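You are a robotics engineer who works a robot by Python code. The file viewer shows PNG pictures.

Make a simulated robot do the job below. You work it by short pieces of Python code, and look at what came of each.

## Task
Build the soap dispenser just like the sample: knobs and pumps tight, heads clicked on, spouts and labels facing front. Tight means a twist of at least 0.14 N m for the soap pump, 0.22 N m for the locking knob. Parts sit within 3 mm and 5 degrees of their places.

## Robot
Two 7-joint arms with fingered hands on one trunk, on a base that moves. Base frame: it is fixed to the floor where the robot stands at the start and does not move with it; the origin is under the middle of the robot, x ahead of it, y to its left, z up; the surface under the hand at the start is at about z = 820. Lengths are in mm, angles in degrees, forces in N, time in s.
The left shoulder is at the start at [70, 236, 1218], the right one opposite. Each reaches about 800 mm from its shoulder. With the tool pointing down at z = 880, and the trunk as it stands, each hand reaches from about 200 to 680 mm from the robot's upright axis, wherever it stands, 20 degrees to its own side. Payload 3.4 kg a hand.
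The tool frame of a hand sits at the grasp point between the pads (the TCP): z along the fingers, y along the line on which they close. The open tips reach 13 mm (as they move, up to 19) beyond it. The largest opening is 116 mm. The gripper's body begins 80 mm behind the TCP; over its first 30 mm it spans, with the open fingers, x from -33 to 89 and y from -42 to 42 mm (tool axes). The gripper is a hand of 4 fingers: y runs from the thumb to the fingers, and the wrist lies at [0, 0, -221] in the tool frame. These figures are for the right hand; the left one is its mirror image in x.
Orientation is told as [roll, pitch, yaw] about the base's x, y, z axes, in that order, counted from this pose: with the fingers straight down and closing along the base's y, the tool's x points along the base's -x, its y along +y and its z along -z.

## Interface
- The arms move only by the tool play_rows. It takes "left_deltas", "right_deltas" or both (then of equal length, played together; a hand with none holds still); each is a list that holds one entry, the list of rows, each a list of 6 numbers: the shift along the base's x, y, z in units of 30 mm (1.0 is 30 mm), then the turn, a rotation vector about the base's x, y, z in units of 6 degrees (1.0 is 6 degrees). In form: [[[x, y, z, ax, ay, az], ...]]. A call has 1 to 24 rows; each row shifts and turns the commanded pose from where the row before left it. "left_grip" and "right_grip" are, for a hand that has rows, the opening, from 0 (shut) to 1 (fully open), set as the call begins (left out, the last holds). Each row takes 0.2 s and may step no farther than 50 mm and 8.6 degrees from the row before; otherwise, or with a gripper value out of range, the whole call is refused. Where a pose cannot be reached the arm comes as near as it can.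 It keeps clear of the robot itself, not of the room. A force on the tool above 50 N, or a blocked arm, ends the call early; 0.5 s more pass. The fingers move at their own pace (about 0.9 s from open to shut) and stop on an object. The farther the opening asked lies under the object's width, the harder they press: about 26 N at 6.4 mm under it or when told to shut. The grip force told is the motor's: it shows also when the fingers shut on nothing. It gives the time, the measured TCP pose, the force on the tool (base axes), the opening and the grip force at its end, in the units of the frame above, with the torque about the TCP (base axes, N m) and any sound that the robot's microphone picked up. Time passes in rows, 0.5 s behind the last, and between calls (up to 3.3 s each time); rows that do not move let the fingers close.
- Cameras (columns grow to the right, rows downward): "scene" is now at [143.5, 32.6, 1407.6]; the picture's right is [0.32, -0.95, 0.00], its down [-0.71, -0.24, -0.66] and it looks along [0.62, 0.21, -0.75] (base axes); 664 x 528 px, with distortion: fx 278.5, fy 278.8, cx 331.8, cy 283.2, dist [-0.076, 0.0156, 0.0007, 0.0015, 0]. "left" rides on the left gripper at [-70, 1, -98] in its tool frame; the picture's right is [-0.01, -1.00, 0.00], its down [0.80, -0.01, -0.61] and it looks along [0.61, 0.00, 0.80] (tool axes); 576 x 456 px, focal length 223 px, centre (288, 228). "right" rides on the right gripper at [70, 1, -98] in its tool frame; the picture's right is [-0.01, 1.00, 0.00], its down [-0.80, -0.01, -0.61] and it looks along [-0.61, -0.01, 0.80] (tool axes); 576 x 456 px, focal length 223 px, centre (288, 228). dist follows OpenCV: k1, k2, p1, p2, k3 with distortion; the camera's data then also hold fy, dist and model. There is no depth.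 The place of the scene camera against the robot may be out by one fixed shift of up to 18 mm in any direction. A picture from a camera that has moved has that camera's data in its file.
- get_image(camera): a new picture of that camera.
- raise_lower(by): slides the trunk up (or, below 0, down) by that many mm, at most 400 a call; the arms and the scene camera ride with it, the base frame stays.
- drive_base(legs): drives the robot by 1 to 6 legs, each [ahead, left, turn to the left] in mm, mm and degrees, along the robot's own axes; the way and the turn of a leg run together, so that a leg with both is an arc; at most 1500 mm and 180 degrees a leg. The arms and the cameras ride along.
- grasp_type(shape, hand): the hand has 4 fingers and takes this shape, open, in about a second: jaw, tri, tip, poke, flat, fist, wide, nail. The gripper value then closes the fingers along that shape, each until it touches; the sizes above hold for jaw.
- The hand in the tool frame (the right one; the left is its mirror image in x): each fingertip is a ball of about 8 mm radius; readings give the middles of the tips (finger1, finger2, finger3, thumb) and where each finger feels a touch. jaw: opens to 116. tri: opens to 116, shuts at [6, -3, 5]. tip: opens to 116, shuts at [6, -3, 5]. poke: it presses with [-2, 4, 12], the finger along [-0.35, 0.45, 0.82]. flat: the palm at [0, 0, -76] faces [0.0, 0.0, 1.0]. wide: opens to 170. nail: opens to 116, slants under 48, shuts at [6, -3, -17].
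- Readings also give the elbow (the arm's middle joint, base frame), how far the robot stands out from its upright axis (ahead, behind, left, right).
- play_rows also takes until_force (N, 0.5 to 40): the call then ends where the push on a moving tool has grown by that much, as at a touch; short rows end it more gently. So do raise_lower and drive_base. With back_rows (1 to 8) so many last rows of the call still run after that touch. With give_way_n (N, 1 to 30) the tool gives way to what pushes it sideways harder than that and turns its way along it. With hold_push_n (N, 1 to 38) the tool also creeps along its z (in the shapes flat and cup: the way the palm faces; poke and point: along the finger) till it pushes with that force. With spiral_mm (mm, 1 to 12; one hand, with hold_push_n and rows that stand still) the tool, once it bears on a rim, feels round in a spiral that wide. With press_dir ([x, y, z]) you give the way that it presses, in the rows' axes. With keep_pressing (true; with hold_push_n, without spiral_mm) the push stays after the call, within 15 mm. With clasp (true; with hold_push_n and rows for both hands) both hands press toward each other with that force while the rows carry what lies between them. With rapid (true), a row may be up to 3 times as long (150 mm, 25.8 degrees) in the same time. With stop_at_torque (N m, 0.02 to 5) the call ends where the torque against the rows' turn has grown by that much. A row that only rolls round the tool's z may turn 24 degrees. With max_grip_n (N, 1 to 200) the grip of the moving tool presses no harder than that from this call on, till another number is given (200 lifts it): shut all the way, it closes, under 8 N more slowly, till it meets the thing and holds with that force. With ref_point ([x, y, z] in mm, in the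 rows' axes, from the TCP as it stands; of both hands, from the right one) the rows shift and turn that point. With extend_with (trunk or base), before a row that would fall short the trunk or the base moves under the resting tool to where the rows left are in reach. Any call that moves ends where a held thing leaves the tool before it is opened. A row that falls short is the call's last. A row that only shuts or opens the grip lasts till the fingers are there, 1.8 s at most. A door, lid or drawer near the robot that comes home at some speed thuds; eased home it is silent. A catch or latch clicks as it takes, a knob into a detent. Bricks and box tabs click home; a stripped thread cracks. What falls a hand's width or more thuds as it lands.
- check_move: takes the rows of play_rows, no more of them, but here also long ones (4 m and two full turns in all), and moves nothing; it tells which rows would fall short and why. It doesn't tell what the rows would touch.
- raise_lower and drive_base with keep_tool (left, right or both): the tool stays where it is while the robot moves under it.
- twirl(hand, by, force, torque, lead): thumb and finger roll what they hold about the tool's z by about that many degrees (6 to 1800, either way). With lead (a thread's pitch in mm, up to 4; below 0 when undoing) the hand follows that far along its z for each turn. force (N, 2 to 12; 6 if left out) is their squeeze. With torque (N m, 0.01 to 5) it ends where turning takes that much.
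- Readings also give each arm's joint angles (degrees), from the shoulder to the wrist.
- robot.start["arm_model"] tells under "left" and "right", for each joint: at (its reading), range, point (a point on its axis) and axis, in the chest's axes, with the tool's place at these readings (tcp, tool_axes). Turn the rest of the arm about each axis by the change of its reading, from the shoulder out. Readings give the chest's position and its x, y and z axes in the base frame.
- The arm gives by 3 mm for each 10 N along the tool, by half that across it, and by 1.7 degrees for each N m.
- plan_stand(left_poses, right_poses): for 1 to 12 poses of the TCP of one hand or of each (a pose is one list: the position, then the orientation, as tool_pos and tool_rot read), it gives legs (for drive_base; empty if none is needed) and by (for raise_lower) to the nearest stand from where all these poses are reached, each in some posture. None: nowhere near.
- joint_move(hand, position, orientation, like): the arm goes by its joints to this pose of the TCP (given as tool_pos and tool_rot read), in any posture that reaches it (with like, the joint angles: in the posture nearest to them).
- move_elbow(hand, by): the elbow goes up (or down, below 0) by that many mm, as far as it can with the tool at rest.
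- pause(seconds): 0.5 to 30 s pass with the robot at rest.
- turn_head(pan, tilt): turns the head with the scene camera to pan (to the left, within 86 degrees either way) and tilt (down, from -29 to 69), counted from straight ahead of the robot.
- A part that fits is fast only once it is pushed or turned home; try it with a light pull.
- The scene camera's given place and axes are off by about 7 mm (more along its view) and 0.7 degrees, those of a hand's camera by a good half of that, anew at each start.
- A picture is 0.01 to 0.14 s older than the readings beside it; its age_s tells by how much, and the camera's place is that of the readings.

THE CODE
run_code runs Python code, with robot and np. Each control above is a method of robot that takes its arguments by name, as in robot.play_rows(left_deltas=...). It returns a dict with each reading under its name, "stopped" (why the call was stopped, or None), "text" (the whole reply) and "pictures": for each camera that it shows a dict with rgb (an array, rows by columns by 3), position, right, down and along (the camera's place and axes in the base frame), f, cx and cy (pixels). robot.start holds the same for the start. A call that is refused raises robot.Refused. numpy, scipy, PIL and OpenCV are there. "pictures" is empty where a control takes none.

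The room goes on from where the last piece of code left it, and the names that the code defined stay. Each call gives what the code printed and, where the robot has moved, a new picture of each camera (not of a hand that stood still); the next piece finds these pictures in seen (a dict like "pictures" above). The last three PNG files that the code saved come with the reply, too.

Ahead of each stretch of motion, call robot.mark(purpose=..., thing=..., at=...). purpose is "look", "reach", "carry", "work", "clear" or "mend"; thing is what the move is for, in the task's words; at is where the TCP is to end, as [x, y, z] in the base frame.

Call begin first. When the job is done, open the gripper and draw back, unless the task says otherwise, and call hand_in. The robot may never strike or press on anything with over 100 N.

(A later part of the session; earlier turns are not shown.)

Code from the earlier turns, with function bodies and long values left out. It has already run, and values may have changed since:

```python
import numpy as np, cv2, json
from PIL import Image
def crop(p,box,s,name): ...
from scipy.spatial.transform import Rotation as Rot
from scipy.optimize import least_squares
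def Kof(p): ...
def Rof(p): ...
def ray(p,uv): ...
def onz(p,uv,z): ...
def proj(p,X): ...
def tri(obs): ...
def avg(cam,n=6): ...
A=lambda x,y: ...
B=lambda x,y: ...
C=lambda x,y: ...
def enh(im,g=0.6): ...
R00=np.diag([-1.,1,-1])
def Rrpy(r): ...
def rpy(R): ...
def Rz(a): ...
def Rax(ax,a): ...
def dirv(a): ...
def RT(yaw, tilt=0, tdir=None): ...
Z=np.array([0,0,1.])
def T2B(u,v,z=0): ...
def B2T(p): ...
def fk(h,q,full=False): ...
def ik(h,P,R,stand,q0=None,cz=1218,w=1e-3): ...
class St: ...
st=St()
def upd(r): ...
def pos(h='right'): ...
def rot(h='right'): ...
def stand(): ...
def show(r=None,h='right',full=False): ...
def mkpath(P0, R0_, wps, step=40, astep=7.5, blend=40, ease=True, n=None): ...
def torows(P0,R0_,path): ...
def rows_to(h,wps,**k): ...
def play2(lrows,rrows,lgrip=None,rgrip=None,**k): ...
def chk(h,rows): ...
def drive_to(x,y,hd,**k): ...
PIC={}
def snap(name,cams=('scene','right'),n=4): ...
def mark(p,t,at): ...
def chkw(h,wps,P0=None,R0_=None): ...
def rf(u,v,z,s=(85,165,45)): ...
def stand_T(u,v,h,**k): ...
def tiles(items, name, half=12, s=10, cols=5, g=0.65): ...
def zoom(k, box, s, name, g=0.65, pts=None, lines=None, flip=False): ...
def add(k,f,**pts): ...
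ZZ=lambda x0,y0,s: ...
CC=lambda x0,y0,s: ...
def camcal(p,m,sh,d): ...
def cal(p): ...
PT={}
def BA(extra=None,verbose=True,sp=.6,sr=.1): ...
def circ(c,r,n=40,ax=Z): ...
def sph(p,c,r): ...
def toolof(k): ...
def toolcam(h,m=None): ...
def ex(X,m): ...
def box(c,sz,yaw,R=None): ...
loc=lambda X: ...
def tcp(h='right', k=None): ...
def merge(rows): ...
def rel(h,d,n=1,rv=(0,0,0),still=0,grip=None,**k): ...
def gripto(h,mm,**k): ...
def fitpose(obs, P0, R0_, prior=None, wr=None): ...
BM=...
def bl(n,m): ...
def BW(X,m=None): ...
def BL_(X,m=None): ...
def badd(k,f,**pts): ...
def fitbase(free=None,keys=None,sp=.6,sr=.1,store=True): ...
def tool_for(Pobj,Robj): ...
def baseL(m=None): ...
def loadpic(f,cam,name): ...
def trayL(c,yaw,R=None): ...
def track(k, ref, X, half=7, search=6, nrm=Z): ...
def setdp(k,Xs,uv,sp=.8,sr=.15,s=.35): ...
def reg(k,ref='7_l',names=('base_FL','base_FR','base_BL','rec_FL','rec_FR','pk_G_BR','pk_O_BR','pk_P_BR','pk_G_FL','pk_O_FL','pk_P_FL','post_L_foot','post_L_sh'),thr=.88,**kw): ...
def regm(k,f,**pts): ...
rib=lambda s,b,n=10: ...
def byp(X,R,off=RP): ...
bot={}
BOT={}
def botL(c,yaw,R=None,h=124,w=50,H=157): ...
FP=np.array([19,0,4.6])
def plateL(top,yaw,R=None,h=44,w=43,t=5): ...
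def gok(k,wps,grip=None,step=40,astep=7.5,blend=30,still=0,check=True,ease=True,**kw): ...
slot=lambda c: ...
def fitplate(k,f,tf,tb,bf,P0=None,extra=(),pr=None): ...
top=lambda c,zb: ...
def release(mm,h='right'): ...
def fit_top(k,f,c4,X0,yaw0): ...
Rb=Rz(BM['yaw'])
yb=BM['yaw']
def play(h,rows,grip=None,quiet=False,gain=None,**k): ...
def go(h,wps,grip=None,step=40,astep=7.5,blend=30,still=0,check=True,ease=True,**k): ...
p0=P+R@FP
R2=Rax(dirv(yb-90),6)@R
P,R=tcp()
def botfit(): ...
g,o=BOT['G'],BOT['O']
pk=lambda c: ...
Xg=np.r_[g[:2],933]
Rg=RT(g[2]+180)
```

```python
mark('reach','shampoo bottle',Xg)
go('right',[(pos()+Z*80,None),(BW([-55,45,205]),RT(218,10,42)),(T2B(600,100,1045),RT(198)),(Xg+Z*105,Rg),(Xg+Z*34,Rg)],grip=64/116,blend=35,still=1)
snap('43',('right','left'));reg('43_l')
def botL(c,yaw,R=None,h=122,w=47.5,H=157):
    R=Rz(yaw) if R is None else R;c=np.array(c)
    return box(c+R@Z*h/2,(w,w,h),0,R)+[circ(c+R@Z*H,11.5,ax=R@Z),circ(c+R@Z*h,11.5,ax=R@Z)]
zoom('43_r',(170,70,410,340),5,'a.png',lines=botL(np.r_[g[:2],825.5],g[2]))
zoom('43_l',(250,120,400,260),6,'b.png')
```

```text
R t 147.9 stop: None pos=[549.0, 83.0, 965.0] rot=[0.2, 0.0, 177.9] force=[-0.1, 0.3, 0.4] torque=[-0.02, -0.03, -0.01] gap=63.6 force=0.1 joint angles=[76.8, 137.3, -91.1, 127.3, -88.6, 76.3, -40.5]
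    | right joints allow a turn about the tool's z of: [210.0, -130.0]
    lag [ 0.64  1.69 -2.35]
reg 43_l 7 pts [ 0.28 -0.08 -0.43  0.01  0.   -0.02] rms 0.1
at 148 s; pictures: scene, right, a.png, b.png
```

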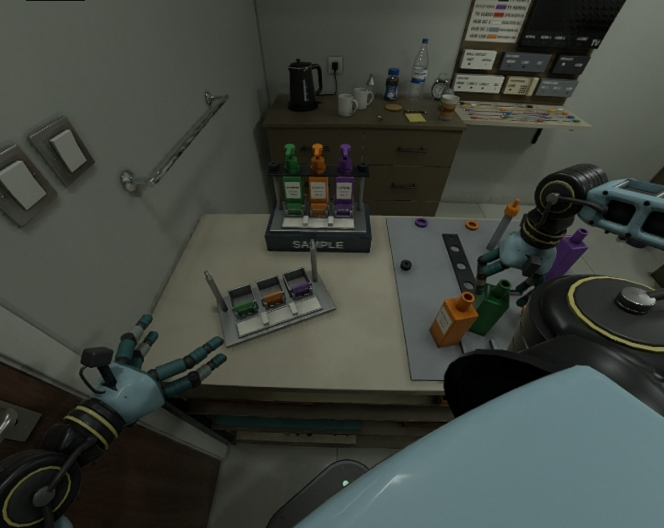

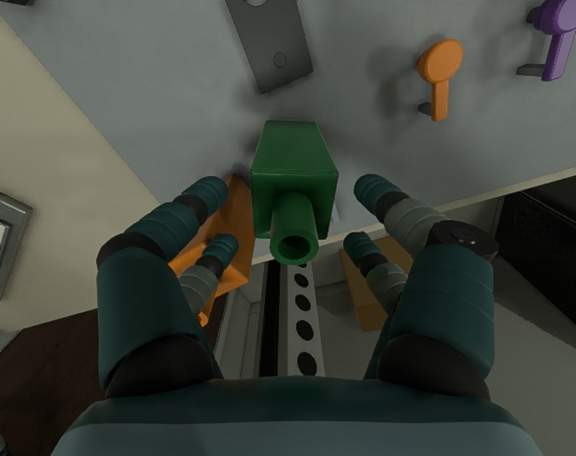

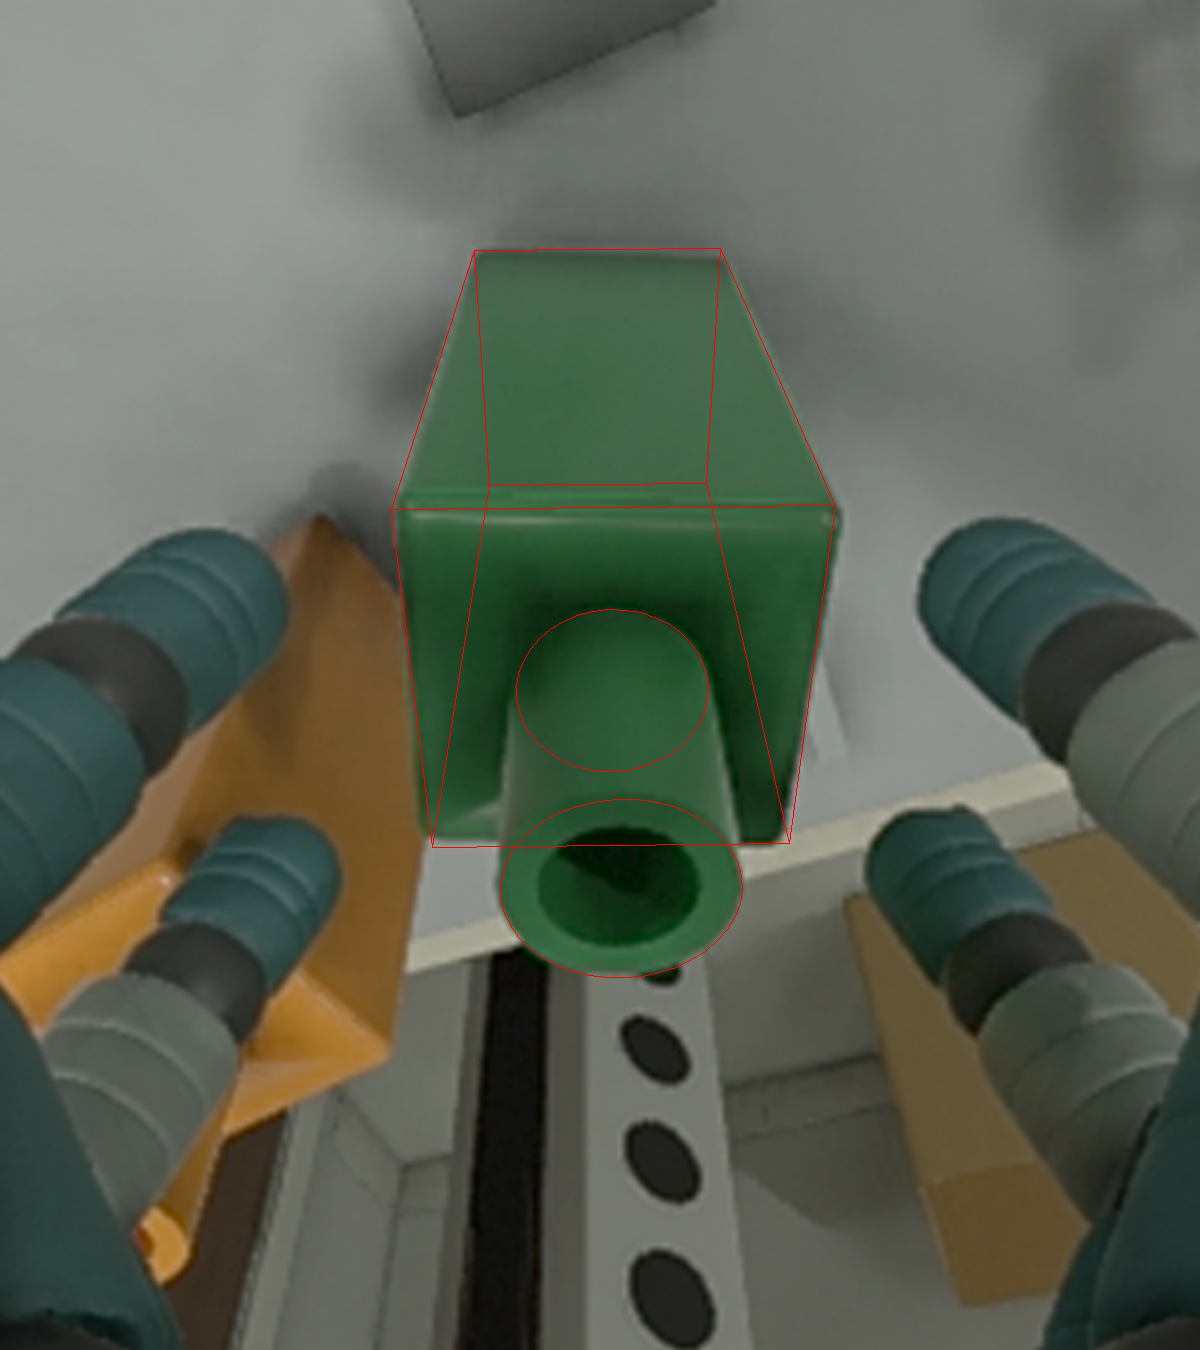

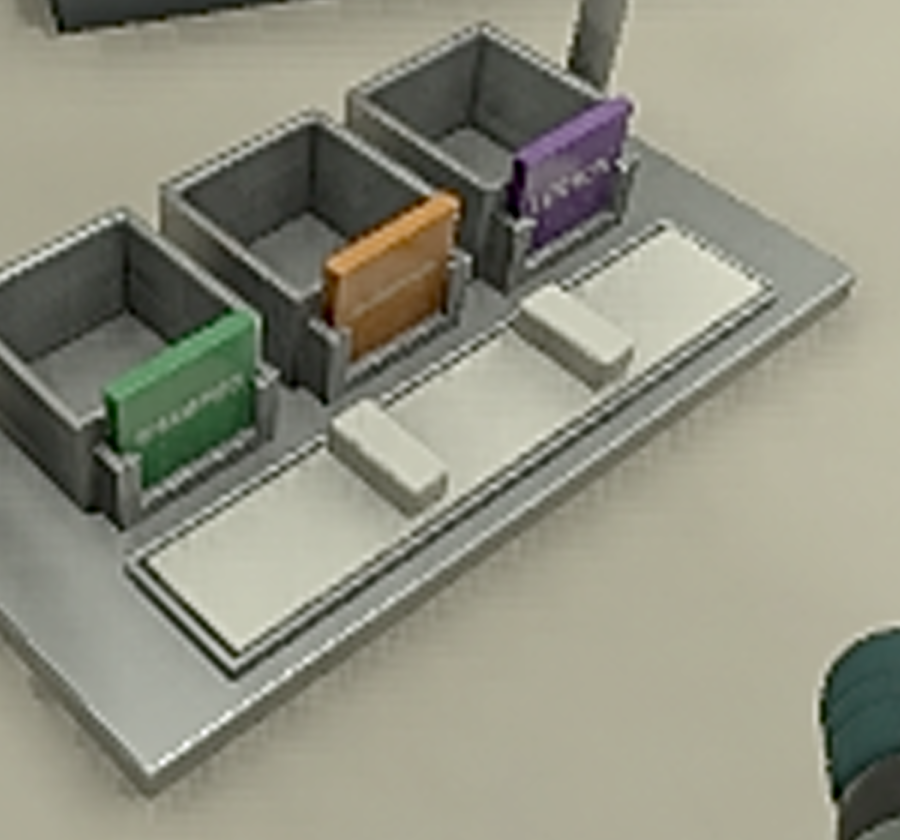

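```python
BWD,BH,BN=47.5,122.,157.
def fitbot(k,f,bn,sn,sf,nk,P0,R0_,free=False,extra=()):
    # bottle frame: +x away from the camera side; corners given left,right in the picture
    h=BWD/2;ob=[]
    for pts,a,z in((bn,-h,0),(sn,-h,BH),(sf,h,BH)):
        if pts:
            for uv,s in zip(pts,(-1,1)):
                if uv: ob.append((k,(a,s*h,z),f(*uv)))
    ob.append((k,(0,0,BN),f(*nk)))
    pr=np.array([.2,.2,.3,.05,.05,0]) if free else np.array([.2,.2,.4,50,50,0])
    return fitpose(ob+list(extra),P0,R0_,prior=pr)
bp,bR=fitbot('43_r',ZZ(170,70,5),[(474,254),(723,257)],[(396,506),(842,512)],[(426,843),(786,846)],(618,886),np.r_[g[:2],825.5],Rz(g[2]+180))
y=np.degrees(np.arctan2(bR[1,0],bR[0,0]));print(bp-np.r_[g[:2],825.5],y)
go('right',[(np.r_[bp[:2],933],RT(y))],step=12,until_force=4,grip=58/116)
r=gripto('right',20,max_grip_n=14);print(r['right_fingertips'])
snap('44',('right',))
zoom('44_r',(170,90,410,380),4,'a.png')
```

```text
res [ 0.8 -0.9 -0.2 -0.6  0.3 -0.1 -1.  -0.1  0.5 -0.1 -0.6 -0.1  0.4  1.1]
[-0.57  0.1  -1.03] 176.17224624815273
R t 149.7 stop: None pos=[548.9, 80.9, 932.5] rot=[0.0, 0.2, 176.4] force=[-1.2, -0.2, 0.0] torque=[0.02, -0.01, -0.01] gap=58.0 force=0.0 joint angles=[75.7, 135.5, -97.0, 126.4, -92.1, 70.1, -38.1]
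    | right joints allow a turn about the tool's z of: [210.0, -130.0]
    lag [ 1.17  0.58 -0.72]
R t 150.8 stop: None pos=[548.8, 80.6, 932.1] rot=[0.1, 0.1, 176.4] force=[-1.0, -0.6, 0.1] torque=[-0.02, 0.06, 0.04] gap=44.0 force=13.8 joint angles=[75.7, 135.5, -97.1, 126.4, -92.1, 70.1, -38.1]
    | left_mean force: [0.09, -0.45, -0.04]
    | right_mean force: [-0.14, 0.05, 0.33]
    | right_touch: [[19.1, 26.0, 4.2], [-17.2, 25.8, 4.5], [-19.5, -25.4, 5.0], [19.9, -24.2, 3.1]]
    | right joints allow a turn about the tool's z of: [210.0, -130.0]
    lag [ 0.67  0.04 -0.89]
[[19.5, 31.0, 4.9], [-18.7, 30.1, 5.1], [-18.8, -29.9, 5.1], [18.8, -29.8, 4.4]]
at 151 s; pictures: scene, right, a.png
```

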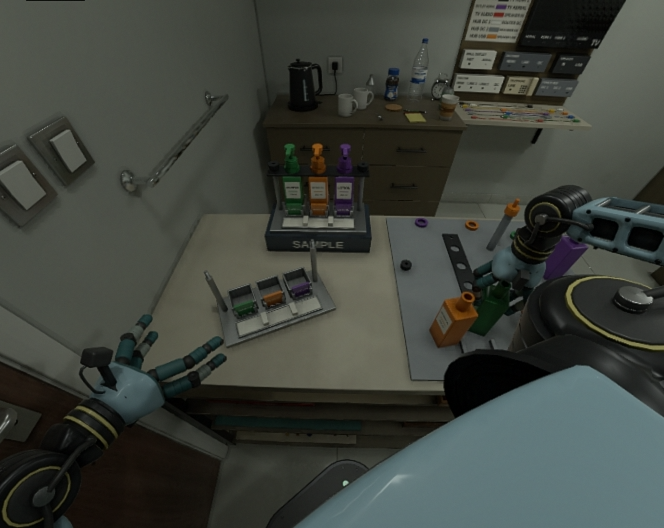

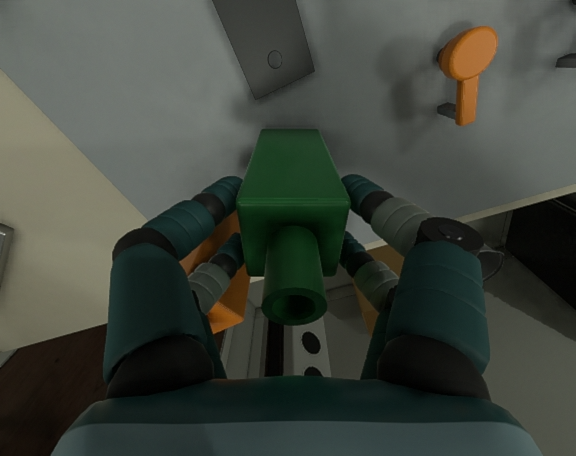

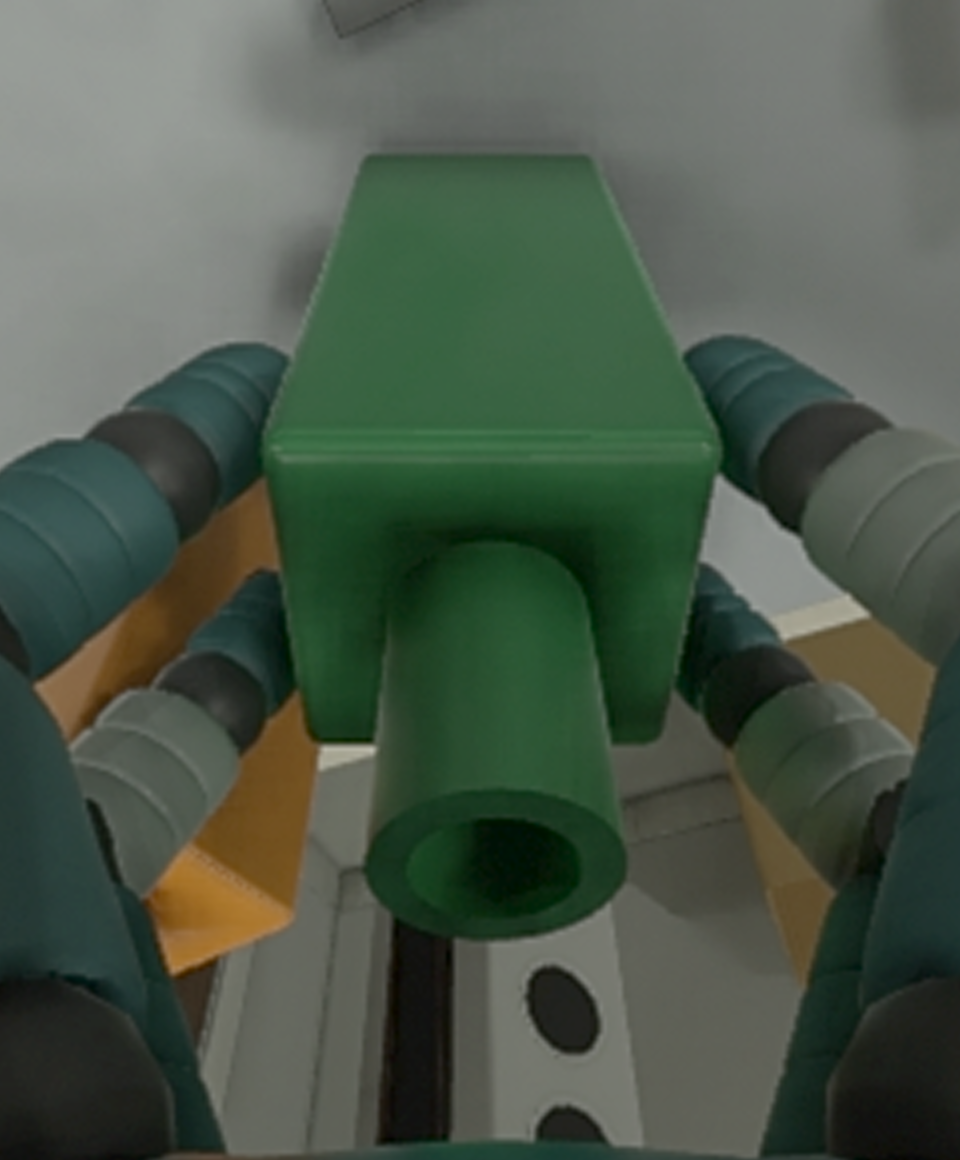

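```python
BWD=48.5
P,R=toolof('44_r')
bp,bR=fitbot('44_r',ZZ(170,90,4),[(361,155),(592,154)],[(262,446),(723,445)],[(309,744),(664,745)],(495,865),bp,bR,free=True)
G_t,G_R=R.T@(bp-P),R.T@bR;print(G_t,Rot.from_matrix(R00@G_R).as_euler('xyz',degrees=True))
Rq=Rz(yb+90)
mark('carry','shampoo bottle',tool_for(pk('G'),Rq)[0])
P0=st.cmd[0]
go('right',[(P0+Z*45,None),(T2B(625,-55,1012),RT(170)),(T2B(630,60,1020),RT(160)),(T2B(590,300,1020),RT(140)),tool_for(pk('G')+Z*80,Rq),tool_for(pk('G')+Z*54,Rq)],blend=25,step=35,still=1)
snap('45',('right','left'));reg('45_l')
P,R=toolof('45_r');L=baseL()+botL(P+R@G_t,0,R@G_R,w=BWD)
print('foot',BL_(P+R@G_t),Rot.from_matrix(Rq.T@R@G_R).as_euler('xyz',degrees=True))
zoom('45_r',(200,0,400,220),6,'a.png',lines=L)
zoom('45_l',(215,70,315,220),8,'b.png',lines=L)
```

```text
res [ 0.9 -0.3 -0.4  0.   0.3 -0.7 -0.9 -0.6  0.7  0.7 -1.   0.1  0.5  0.7]
[ -1.21   0.17 107.83] [-0.21 -0.35 -0.85]
R t 156.3 stop: None pos=[422.2, 622.8, 995.9] rot=[0.1, 0.2, 133.8] force=[0.6, 0.4, -2.9] torque=[0.02, 0.0, 0.0] gap=44.0 force=14.2 joint angles=[81.5, 23.7, -76.5, 70.2, -101.0, 97.0, 58.8]
    | right_touch: [[19.6, 26.2, 4.9], [-18.4, 24.9, 4.8], [-18.4, -24.7, 5.4], [19.9, -23.4, 4.2]]
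    | right joints allow a turn about the tool's z of: [110.0, -230.0]
    lag [-0.32 -1.27  0.91]
reg 45_l 5 pts [-0.11 -0.19  0.42 -0.04 -0.04 -0.07] rms 0.18
foot [-1.58 69.37 54.56] [-0.02 -0.    0.22]
at 156 s; pictures: scene, right, a.png, b.png
```

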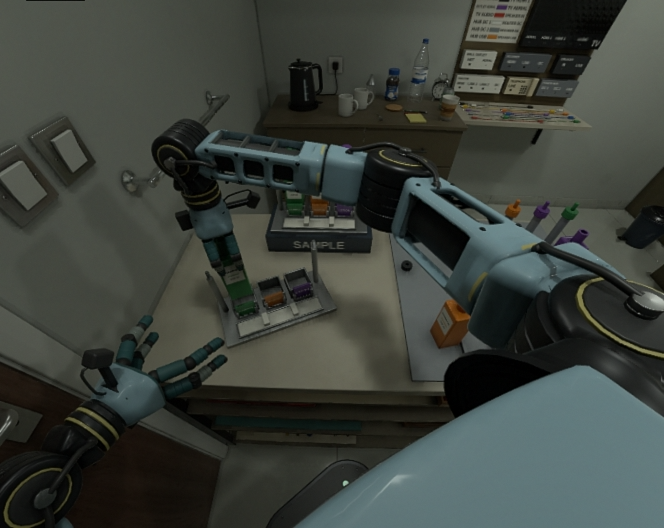

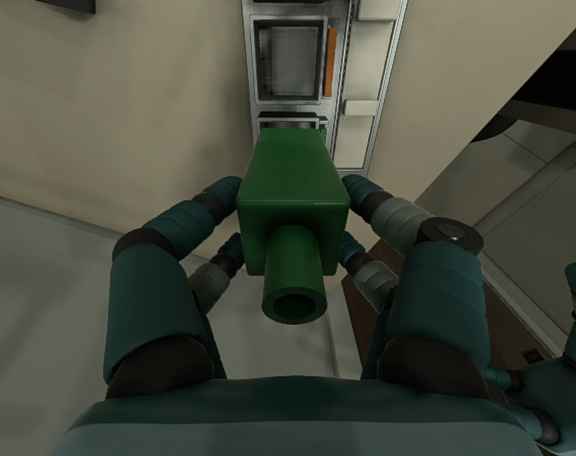

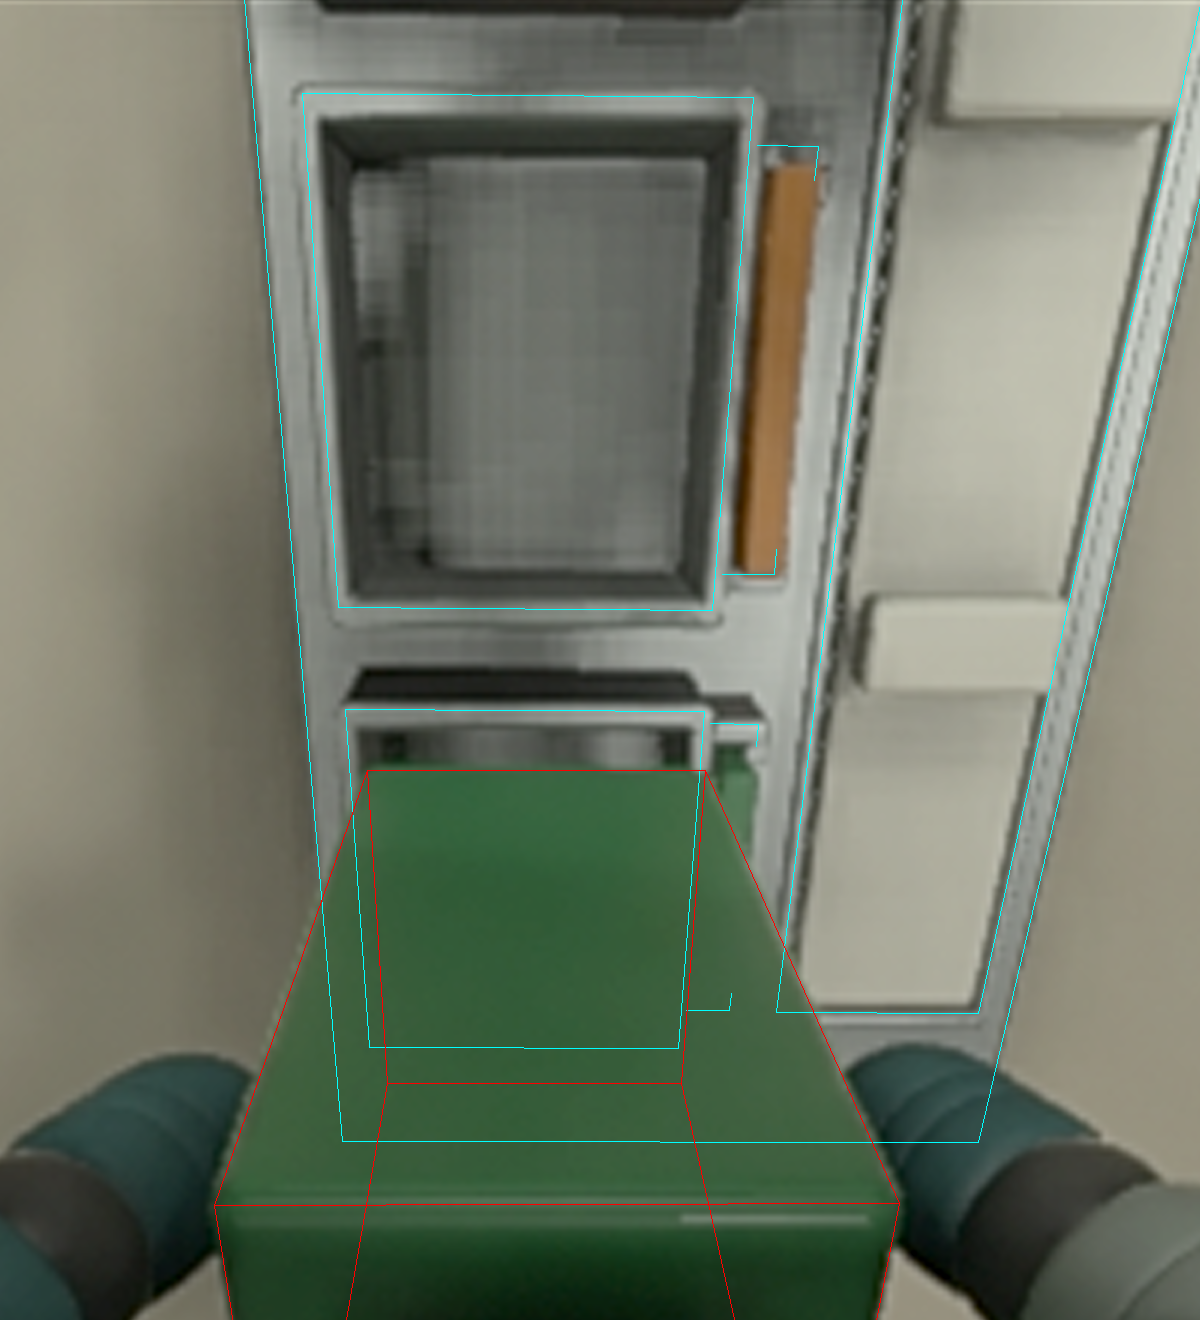

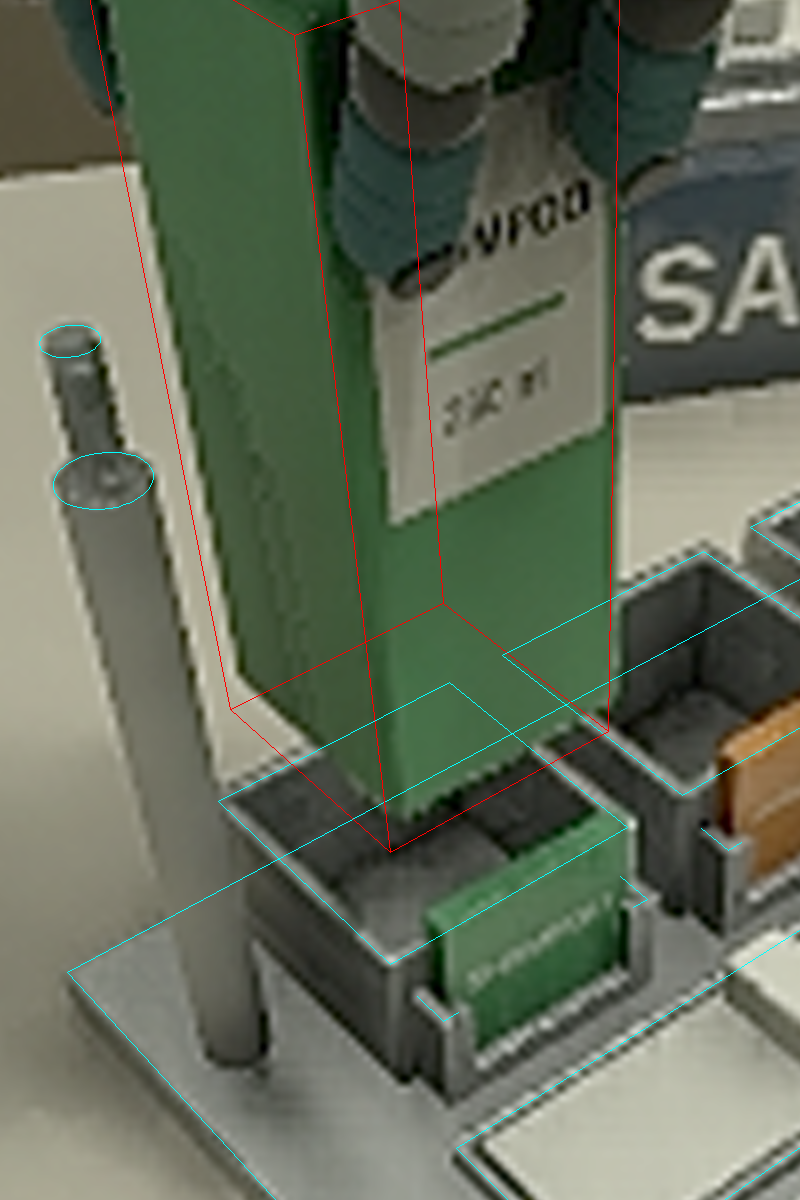

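```python
BH,BN,ZM=118.5,153.,829.
a=ZZ(200,0,6);b=ZZ(215,70,8)
regm('45_r',a,pk_O_BR=(306,101),pk_O_FR=(751,106),pk_O_BL=(341,610),pk_O_FL=(714,612),pk_G_BR=(350,714),pk_G_FR=(703,716),rec_FL=(982,1015))
h=BWD/2
def botL(c,yaw,R=None,w=None):
    R=Rz(yaw) if R is None else R;c=np.array(c);w=w or BWD
    return box(c+R@Z*BH/2,(w,w,BH),0,R)+[circ(c+R@Z*BN,11.5,ax=R@Z),circ(c+R@Z*BH,11.5,ax=R@Z)]
P,R=toolof('45_r')
ext=[('45_l',(h,h,0),b(398,822)),('45_l',(h,-h,0),b(236,676)),('45_l',(-h,h,0),b(622,703))]
f4=ZZ(170,90,4);fa=lambda x,y:f4(x,y)
bp,bR=fitbot('45_r',lambda x,y:(x,y),[a(366,765),a(704,768)],[f4(262,446),f4(723,445)],[f4(309,744),f4(664,745)],f4(495,865),P+R@G_t+Z*4,R@G_R,free=True,extra=ext)
G_t,G_R=R.T@(bp-P),R.T@bR;print(G_t,'foot',BL_(bp),Rot.from_matrix(Rq.T@bR).as_euler('xyz',degrees=True))
L=baseL()+botL(bp,0,bR)
zoom('45_l',(215,70,315,220),7,'b.png',lines=L)
```

```text
reg 45_r 7 pts [ 0.2  -0.24  0.61 -0.02 -0.09 -0.09] rms 0.27
res [-0.6 -0.   0.9 -0.3 -0.1 -0.6 -0.2 -0.4  0.3  0.5 -1.  -0.   0.5  0.7 -0.1  0.5  0.   0.9 -0.6  0. ]
[  0.53   0.04 103.82] foot [-1.14 67.09 59.1 ] [-0.14  0.7  -0.  ]
at 156 s; pictures: b.png
```

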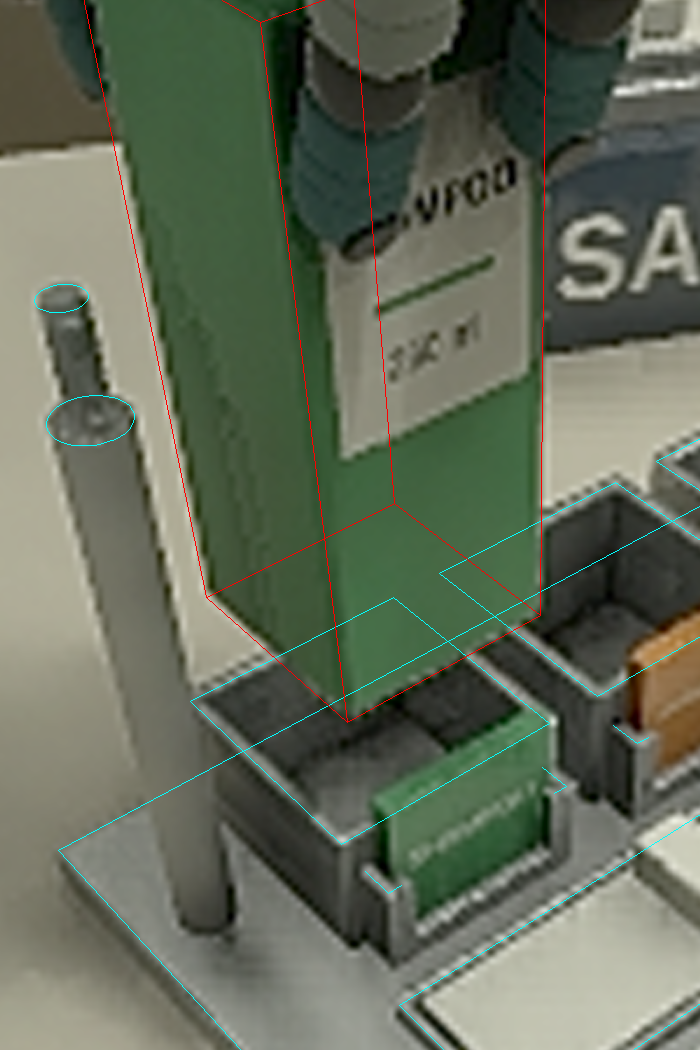

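```python
def setcmd(k,w=.5):
    P,R=toolof(k);st.cmd=(st.cmd[0]*(1-w)+P*w,st.cmd[1])
print(BL_(st.cmd[0]),BL_(toolof('45_r')[0]));setcmd('45_r',.4)
go('right',[tool_for(pk('G')+Z*42,Rq),tool_for(pk('G')-Z*4,Rq)],step=4,blend=2,ease=False,until_force=3)
P,R=tcp();print('foot',BL_(P+R@G_t))
snap('46',('right','left'));reg('46_l')
zoom('46_r',(200,40,400,220),5,'a.png')
zoom('46_l',(215,100,315,230),7,'b.png')
```

```text
[  0.42  68.96 161.98] [ -0.85  68.38 162.91]
R t 160.2 stop: stopped in row 16 (right hand): the force on the tool changed by as much as was asked; the commanded pose now lies on the row's line, as far along as the tool got pos=[422.2, 623.1, 936.0] rot=[0.5, -0.3, 133.8] force=[-0.2, 0.5, -2.8] torque=[0.03, -0.01, 0.01] gap=44.0 force=13.9 joint angles=[76.3, 23.2, -78.7, 68.0, -103.4, 90.5, 57.4]
    | right_touch: [[19.3, 25.9, 4.3], [-18.2, 25.3, 5.8], [-18.8, -24.8, 5.1], [18.6, -23.9, 4.8]]
    | right joints allow a turn about the tool's z of: [120.0, -230.0]
    | stopped in row 16 (right hand): the force on the tool changed by as much as was asked; the commanded pose now lies on the row's line, as far along as the tool got
foot [-0.77 68.69 -0.06]
reg 46_l 4 pts [-0.07 -0.21  0.4  -0.03 -0.05 -0.05] rms 0.14
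at 160 s; pictures: scene, right, a.png, b.png
```

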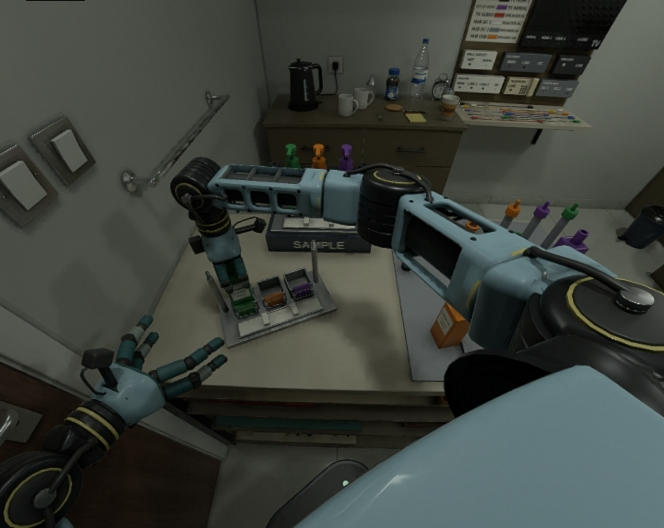

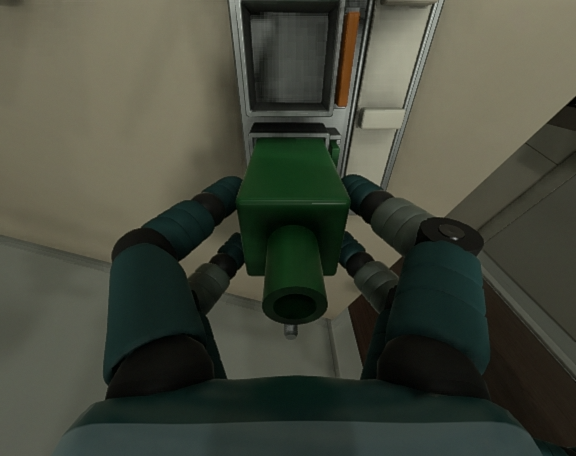

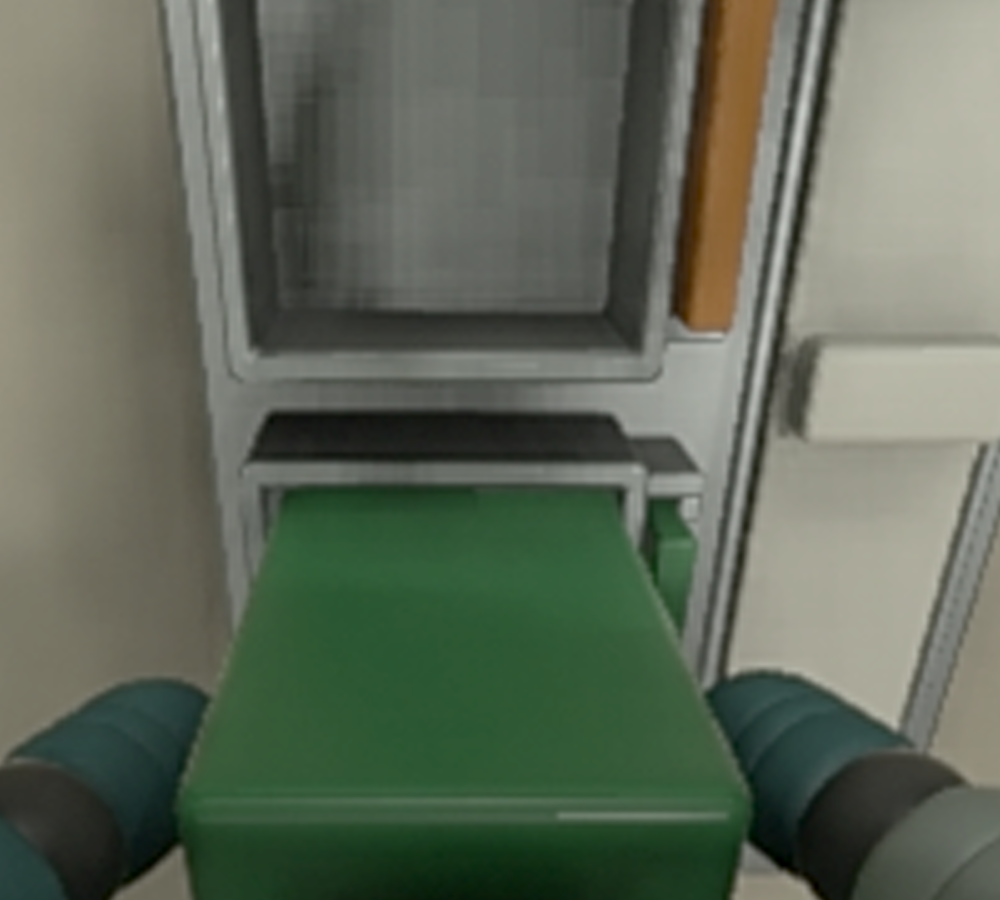

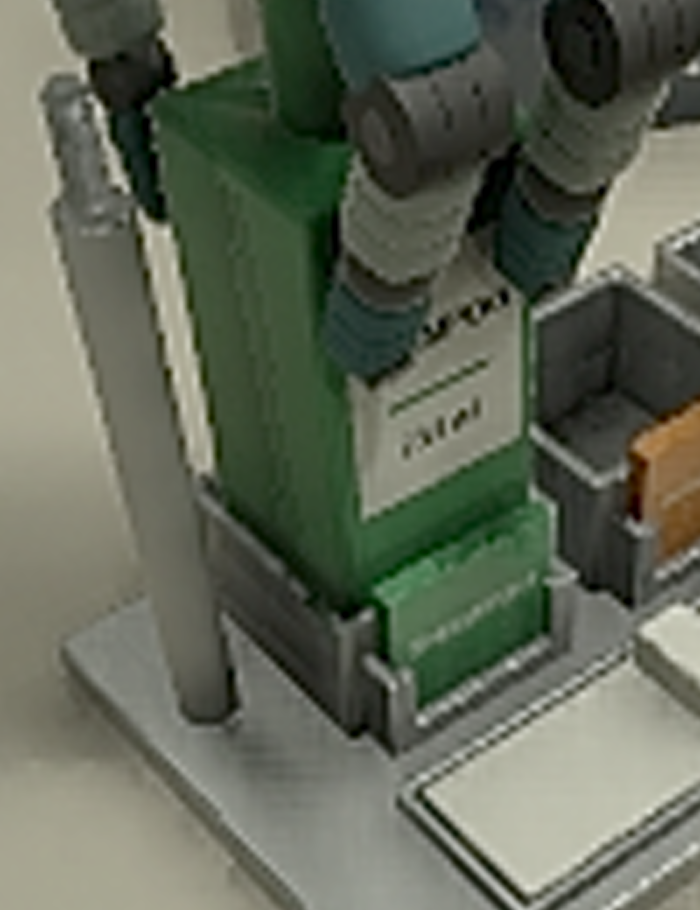

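```python
import inspect
snap('47',('scene','right','left'))
Image.fromarray(PIC['47_s']['rgb']).resize((1328,1056),Image.LANCZOS).save('a.png')
Image.fromarray(PIC['47_l']['rgb']).resize((1152,912),Image.LANCZOS).save('b.png')
Image.fromarray(PIC['47_r']['rgb']).resize((1152,912),Image.LANCZOS).save('c.png')
print(st.last['text'])
print(BOT, G_t, G_R, yb)
```

```text
time: 160.2
left_tool_pos: [231.0, 582.8, 1003.5]
left_tool_rot: [0.4, -71.9, 2.2]
left_contact_force: [-0.4, -0.1, 0.4]
left_wrist_torque: [0.0, 0.0, -0.01]
left_finger_gap: 115.9
left_grasp_force: 0.0
left_shape: jaw
left_fingertips: [[-18.8, 66.1, 5.5], [19.3, 66.0, 4.8], [19.8, -65.7, 5.0], [-19.4, -66.1, 4.2]]
left_joint angles: [-9.3, 17.0, -17.5, 133.1, -132.0, 53.0, -120.7]
left_elbow: [-221.8, 423.0, 953.6]
right_tool_pos: [422.2, 623.1, 936.0]
right_tool_rot: [0.5, -0.3, 133.8]
right_contact_force: [-0.2, 0.5, -2.8]
right_wrist_torque: [0.03, -0.01, 0.01]
right_finger_gap: 44.0
right_grasp_force: 13.9
right_shape: jaw
right_fingertips: [[19.4, 30.9, 4.2], [-18.7, 30.1, 5.1], [-18.8, -29.9, 5.1], [18.8, -29.8, 4.4]]
right_touch: [[19.3, 25.9, 4.3], [-18.2, 25.3, 5.8], [-18.8, -24.8, 5.1], [18.6, -23.9, 4.8]]
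right_joint angles: [76.3, 23.2, -78.7, 68.0, -103.4, 90.5, 57.4]
right_elbow: [455.2, 318.6, 1164.0]
right joints allow a turn about the tool's z of: [120.0, -230.0]
trunk travel left (down, up): [-727.0, 213.0]
robot x, y, heading: [9.9, 216.7, 57.6]
stands out: [636.0, 263.0, 372.0, 390.0]
chest position: [11.9, 215.6, 1219.5]
chest axes: [[0.5354, 0.8446, -0.0029], [-0.8446, 0.5354, 0.0], [0.0016, 0.0024, 1.0]]
head pan, tilt: [-38.0, 50.0]
stopped in row 16 (right hand): the force on the tool changed by as much as was asked; the commanded pose now lies on the row's line, as far along as the tool got
{'P': array([ 793.96, -117.49,   23.99]), 'G': array([548.01,  81.08,  -2.44]), 'O': array([489.59, 149.39,  25.93])} [  0.53   0.04 103.82] [[-1.   -0.02 -0.01]
 [-0.02  1.    0.  ]
 [ 0.    0.01 -1.  ]] 42.66981225245026
at 160 s; pictures: a.png, b.png, c.png
```

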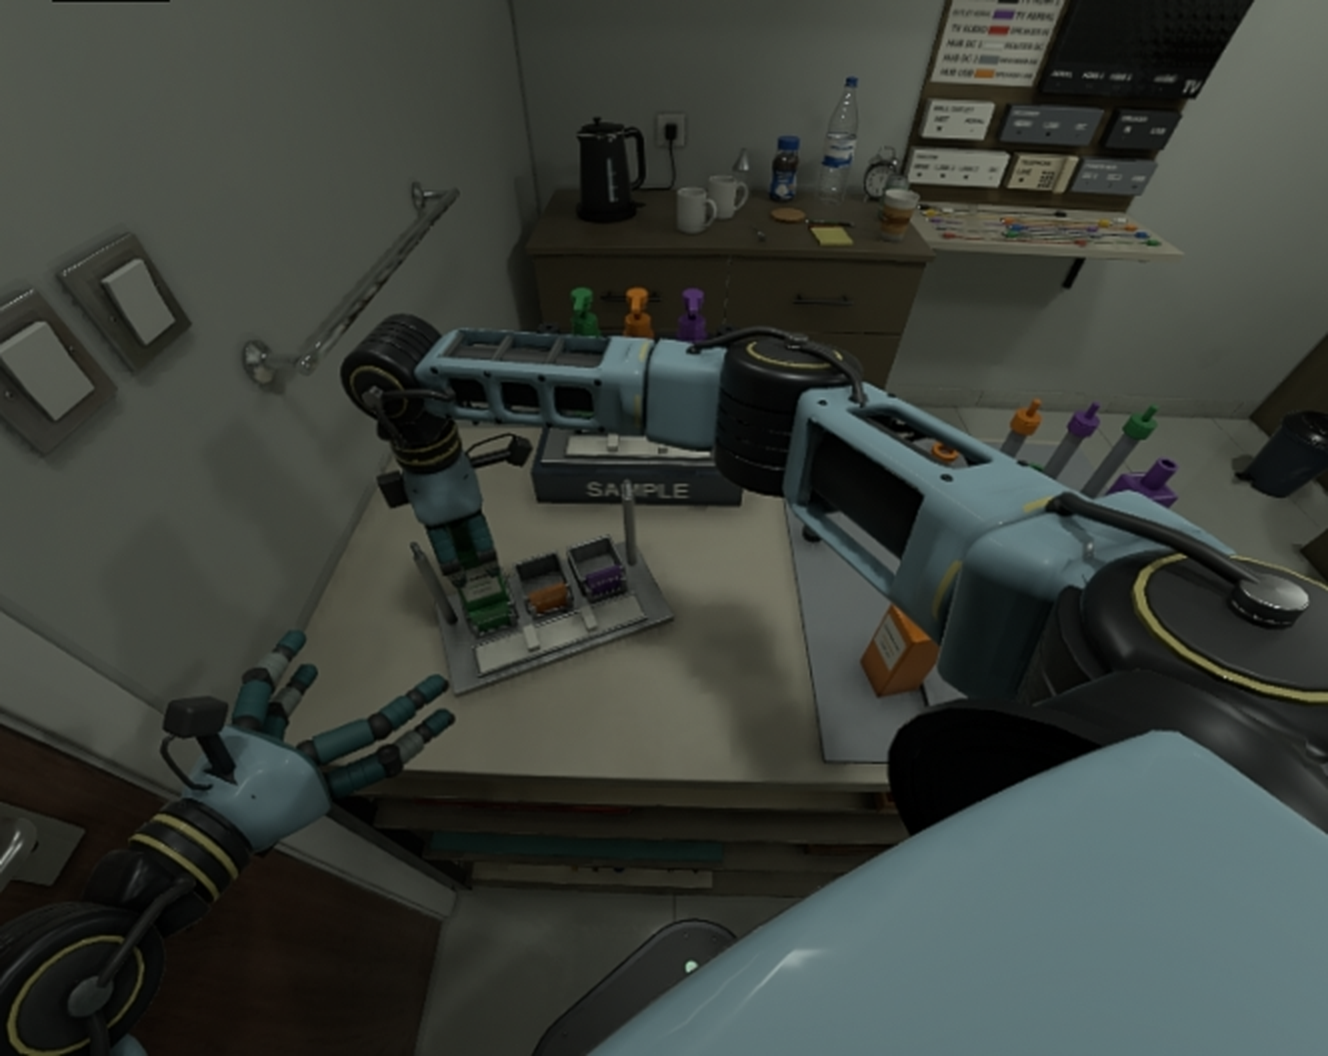

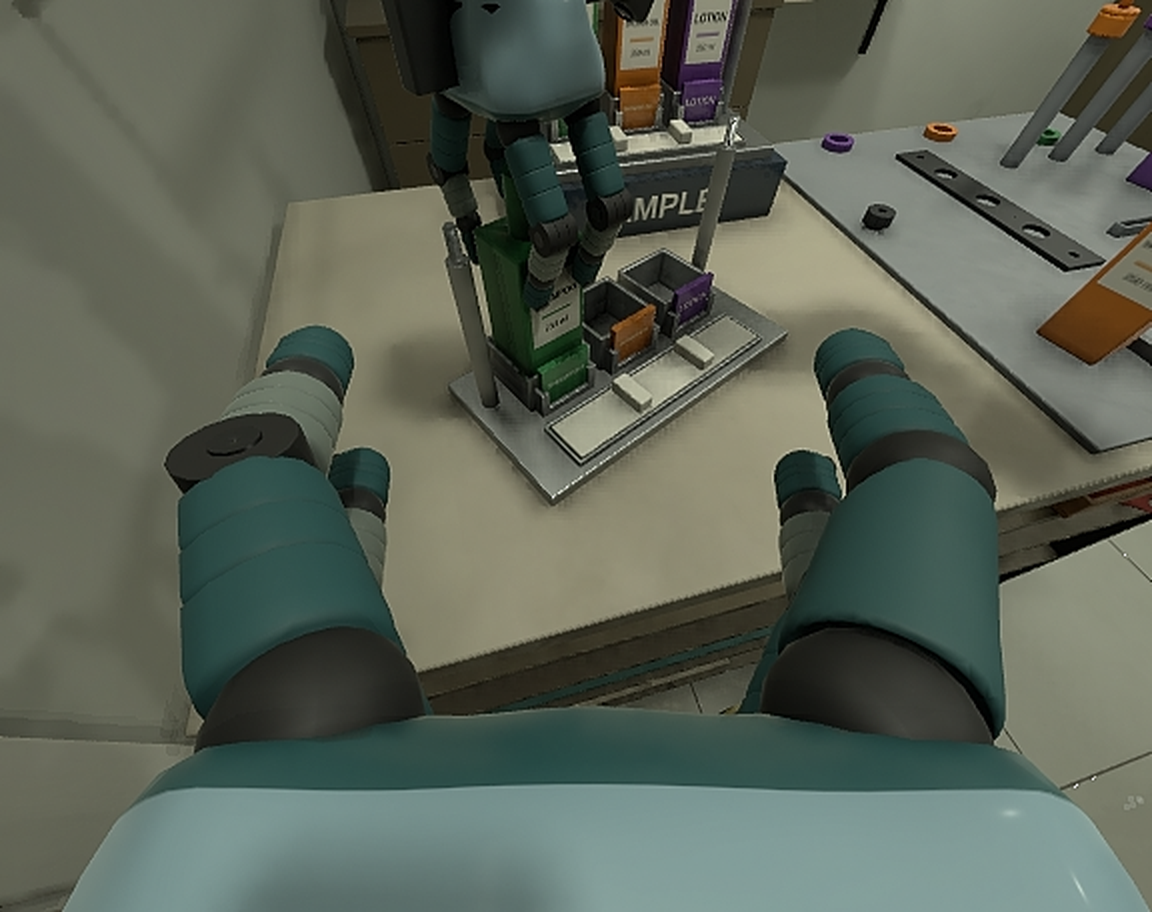

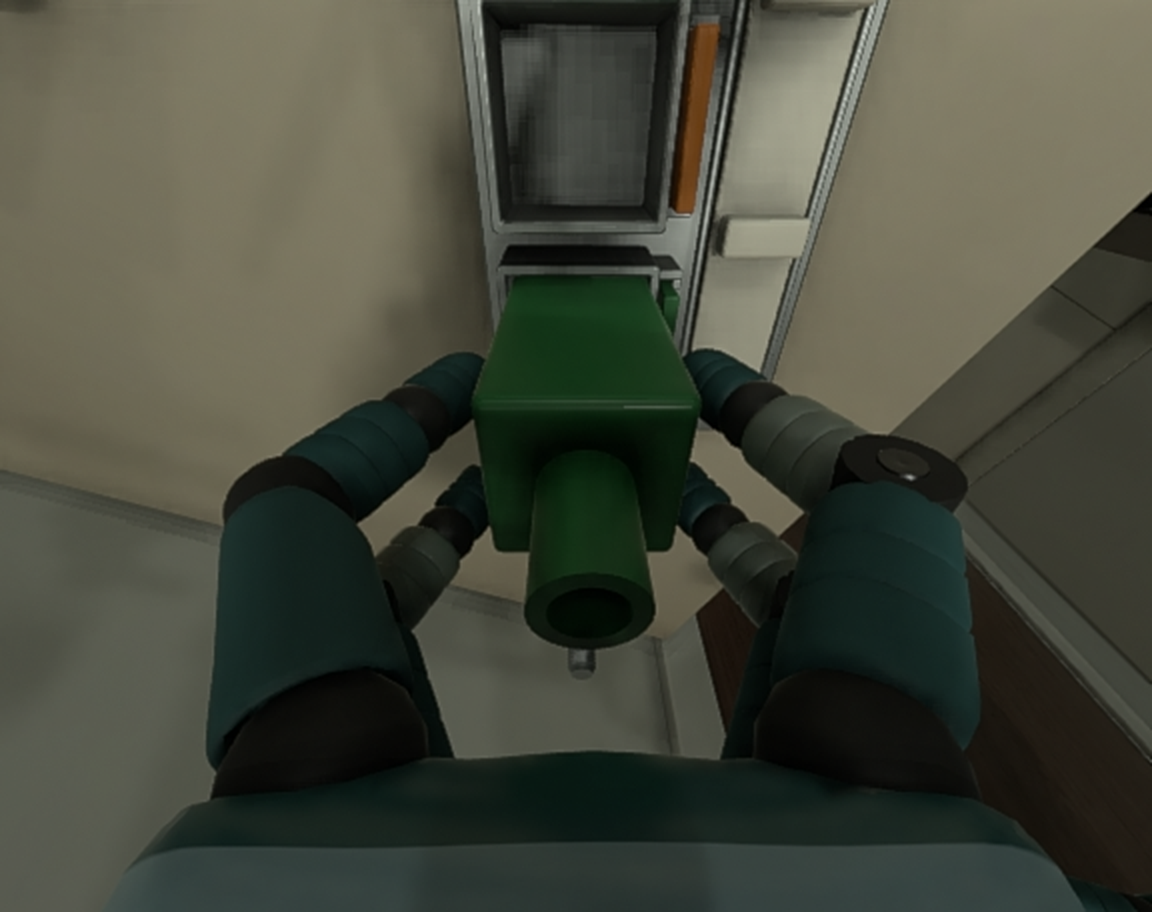

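```python
mark('clear','green bottle',[422,623,1030])
release(66)
c=BOT['O'];P=pos('right')
for y in (25.9,205.9):
    chkw('right',[([P[0],P[1],1030],rot('right')),([(P[0]+c[0])/2,(P[1]+c[1])/2,1040],RT((133.8+y)/2)),([c[0],c[1],1020],RT(y)),([c[0],c[1],933],RT(y))])
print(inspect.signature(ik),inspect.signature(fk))
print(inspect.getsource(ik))
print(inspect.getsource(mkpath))
```

```text
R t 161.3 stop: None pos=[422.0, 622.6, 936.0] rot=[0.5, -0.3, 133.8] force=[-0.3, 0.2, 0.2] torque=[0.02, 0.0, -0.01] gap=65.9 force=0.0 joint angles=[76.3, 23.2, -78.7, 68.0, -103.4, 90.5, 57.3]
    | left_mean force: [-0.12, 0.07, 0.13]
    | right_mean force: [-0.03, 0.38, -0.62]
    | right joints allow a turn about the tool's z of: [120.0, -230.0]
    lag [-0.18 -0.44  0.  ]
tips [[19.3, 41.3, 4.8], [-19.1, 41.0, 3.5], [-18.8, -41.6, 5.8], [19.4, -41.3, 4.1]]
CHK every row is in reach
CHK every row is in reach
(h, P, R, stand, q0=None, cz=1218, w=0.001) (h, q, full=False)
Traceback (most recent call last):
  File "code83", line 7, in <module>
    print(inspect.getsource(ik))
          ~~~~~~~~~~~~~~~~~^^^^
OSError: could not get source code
at 161 s; pictures: scene, right
```

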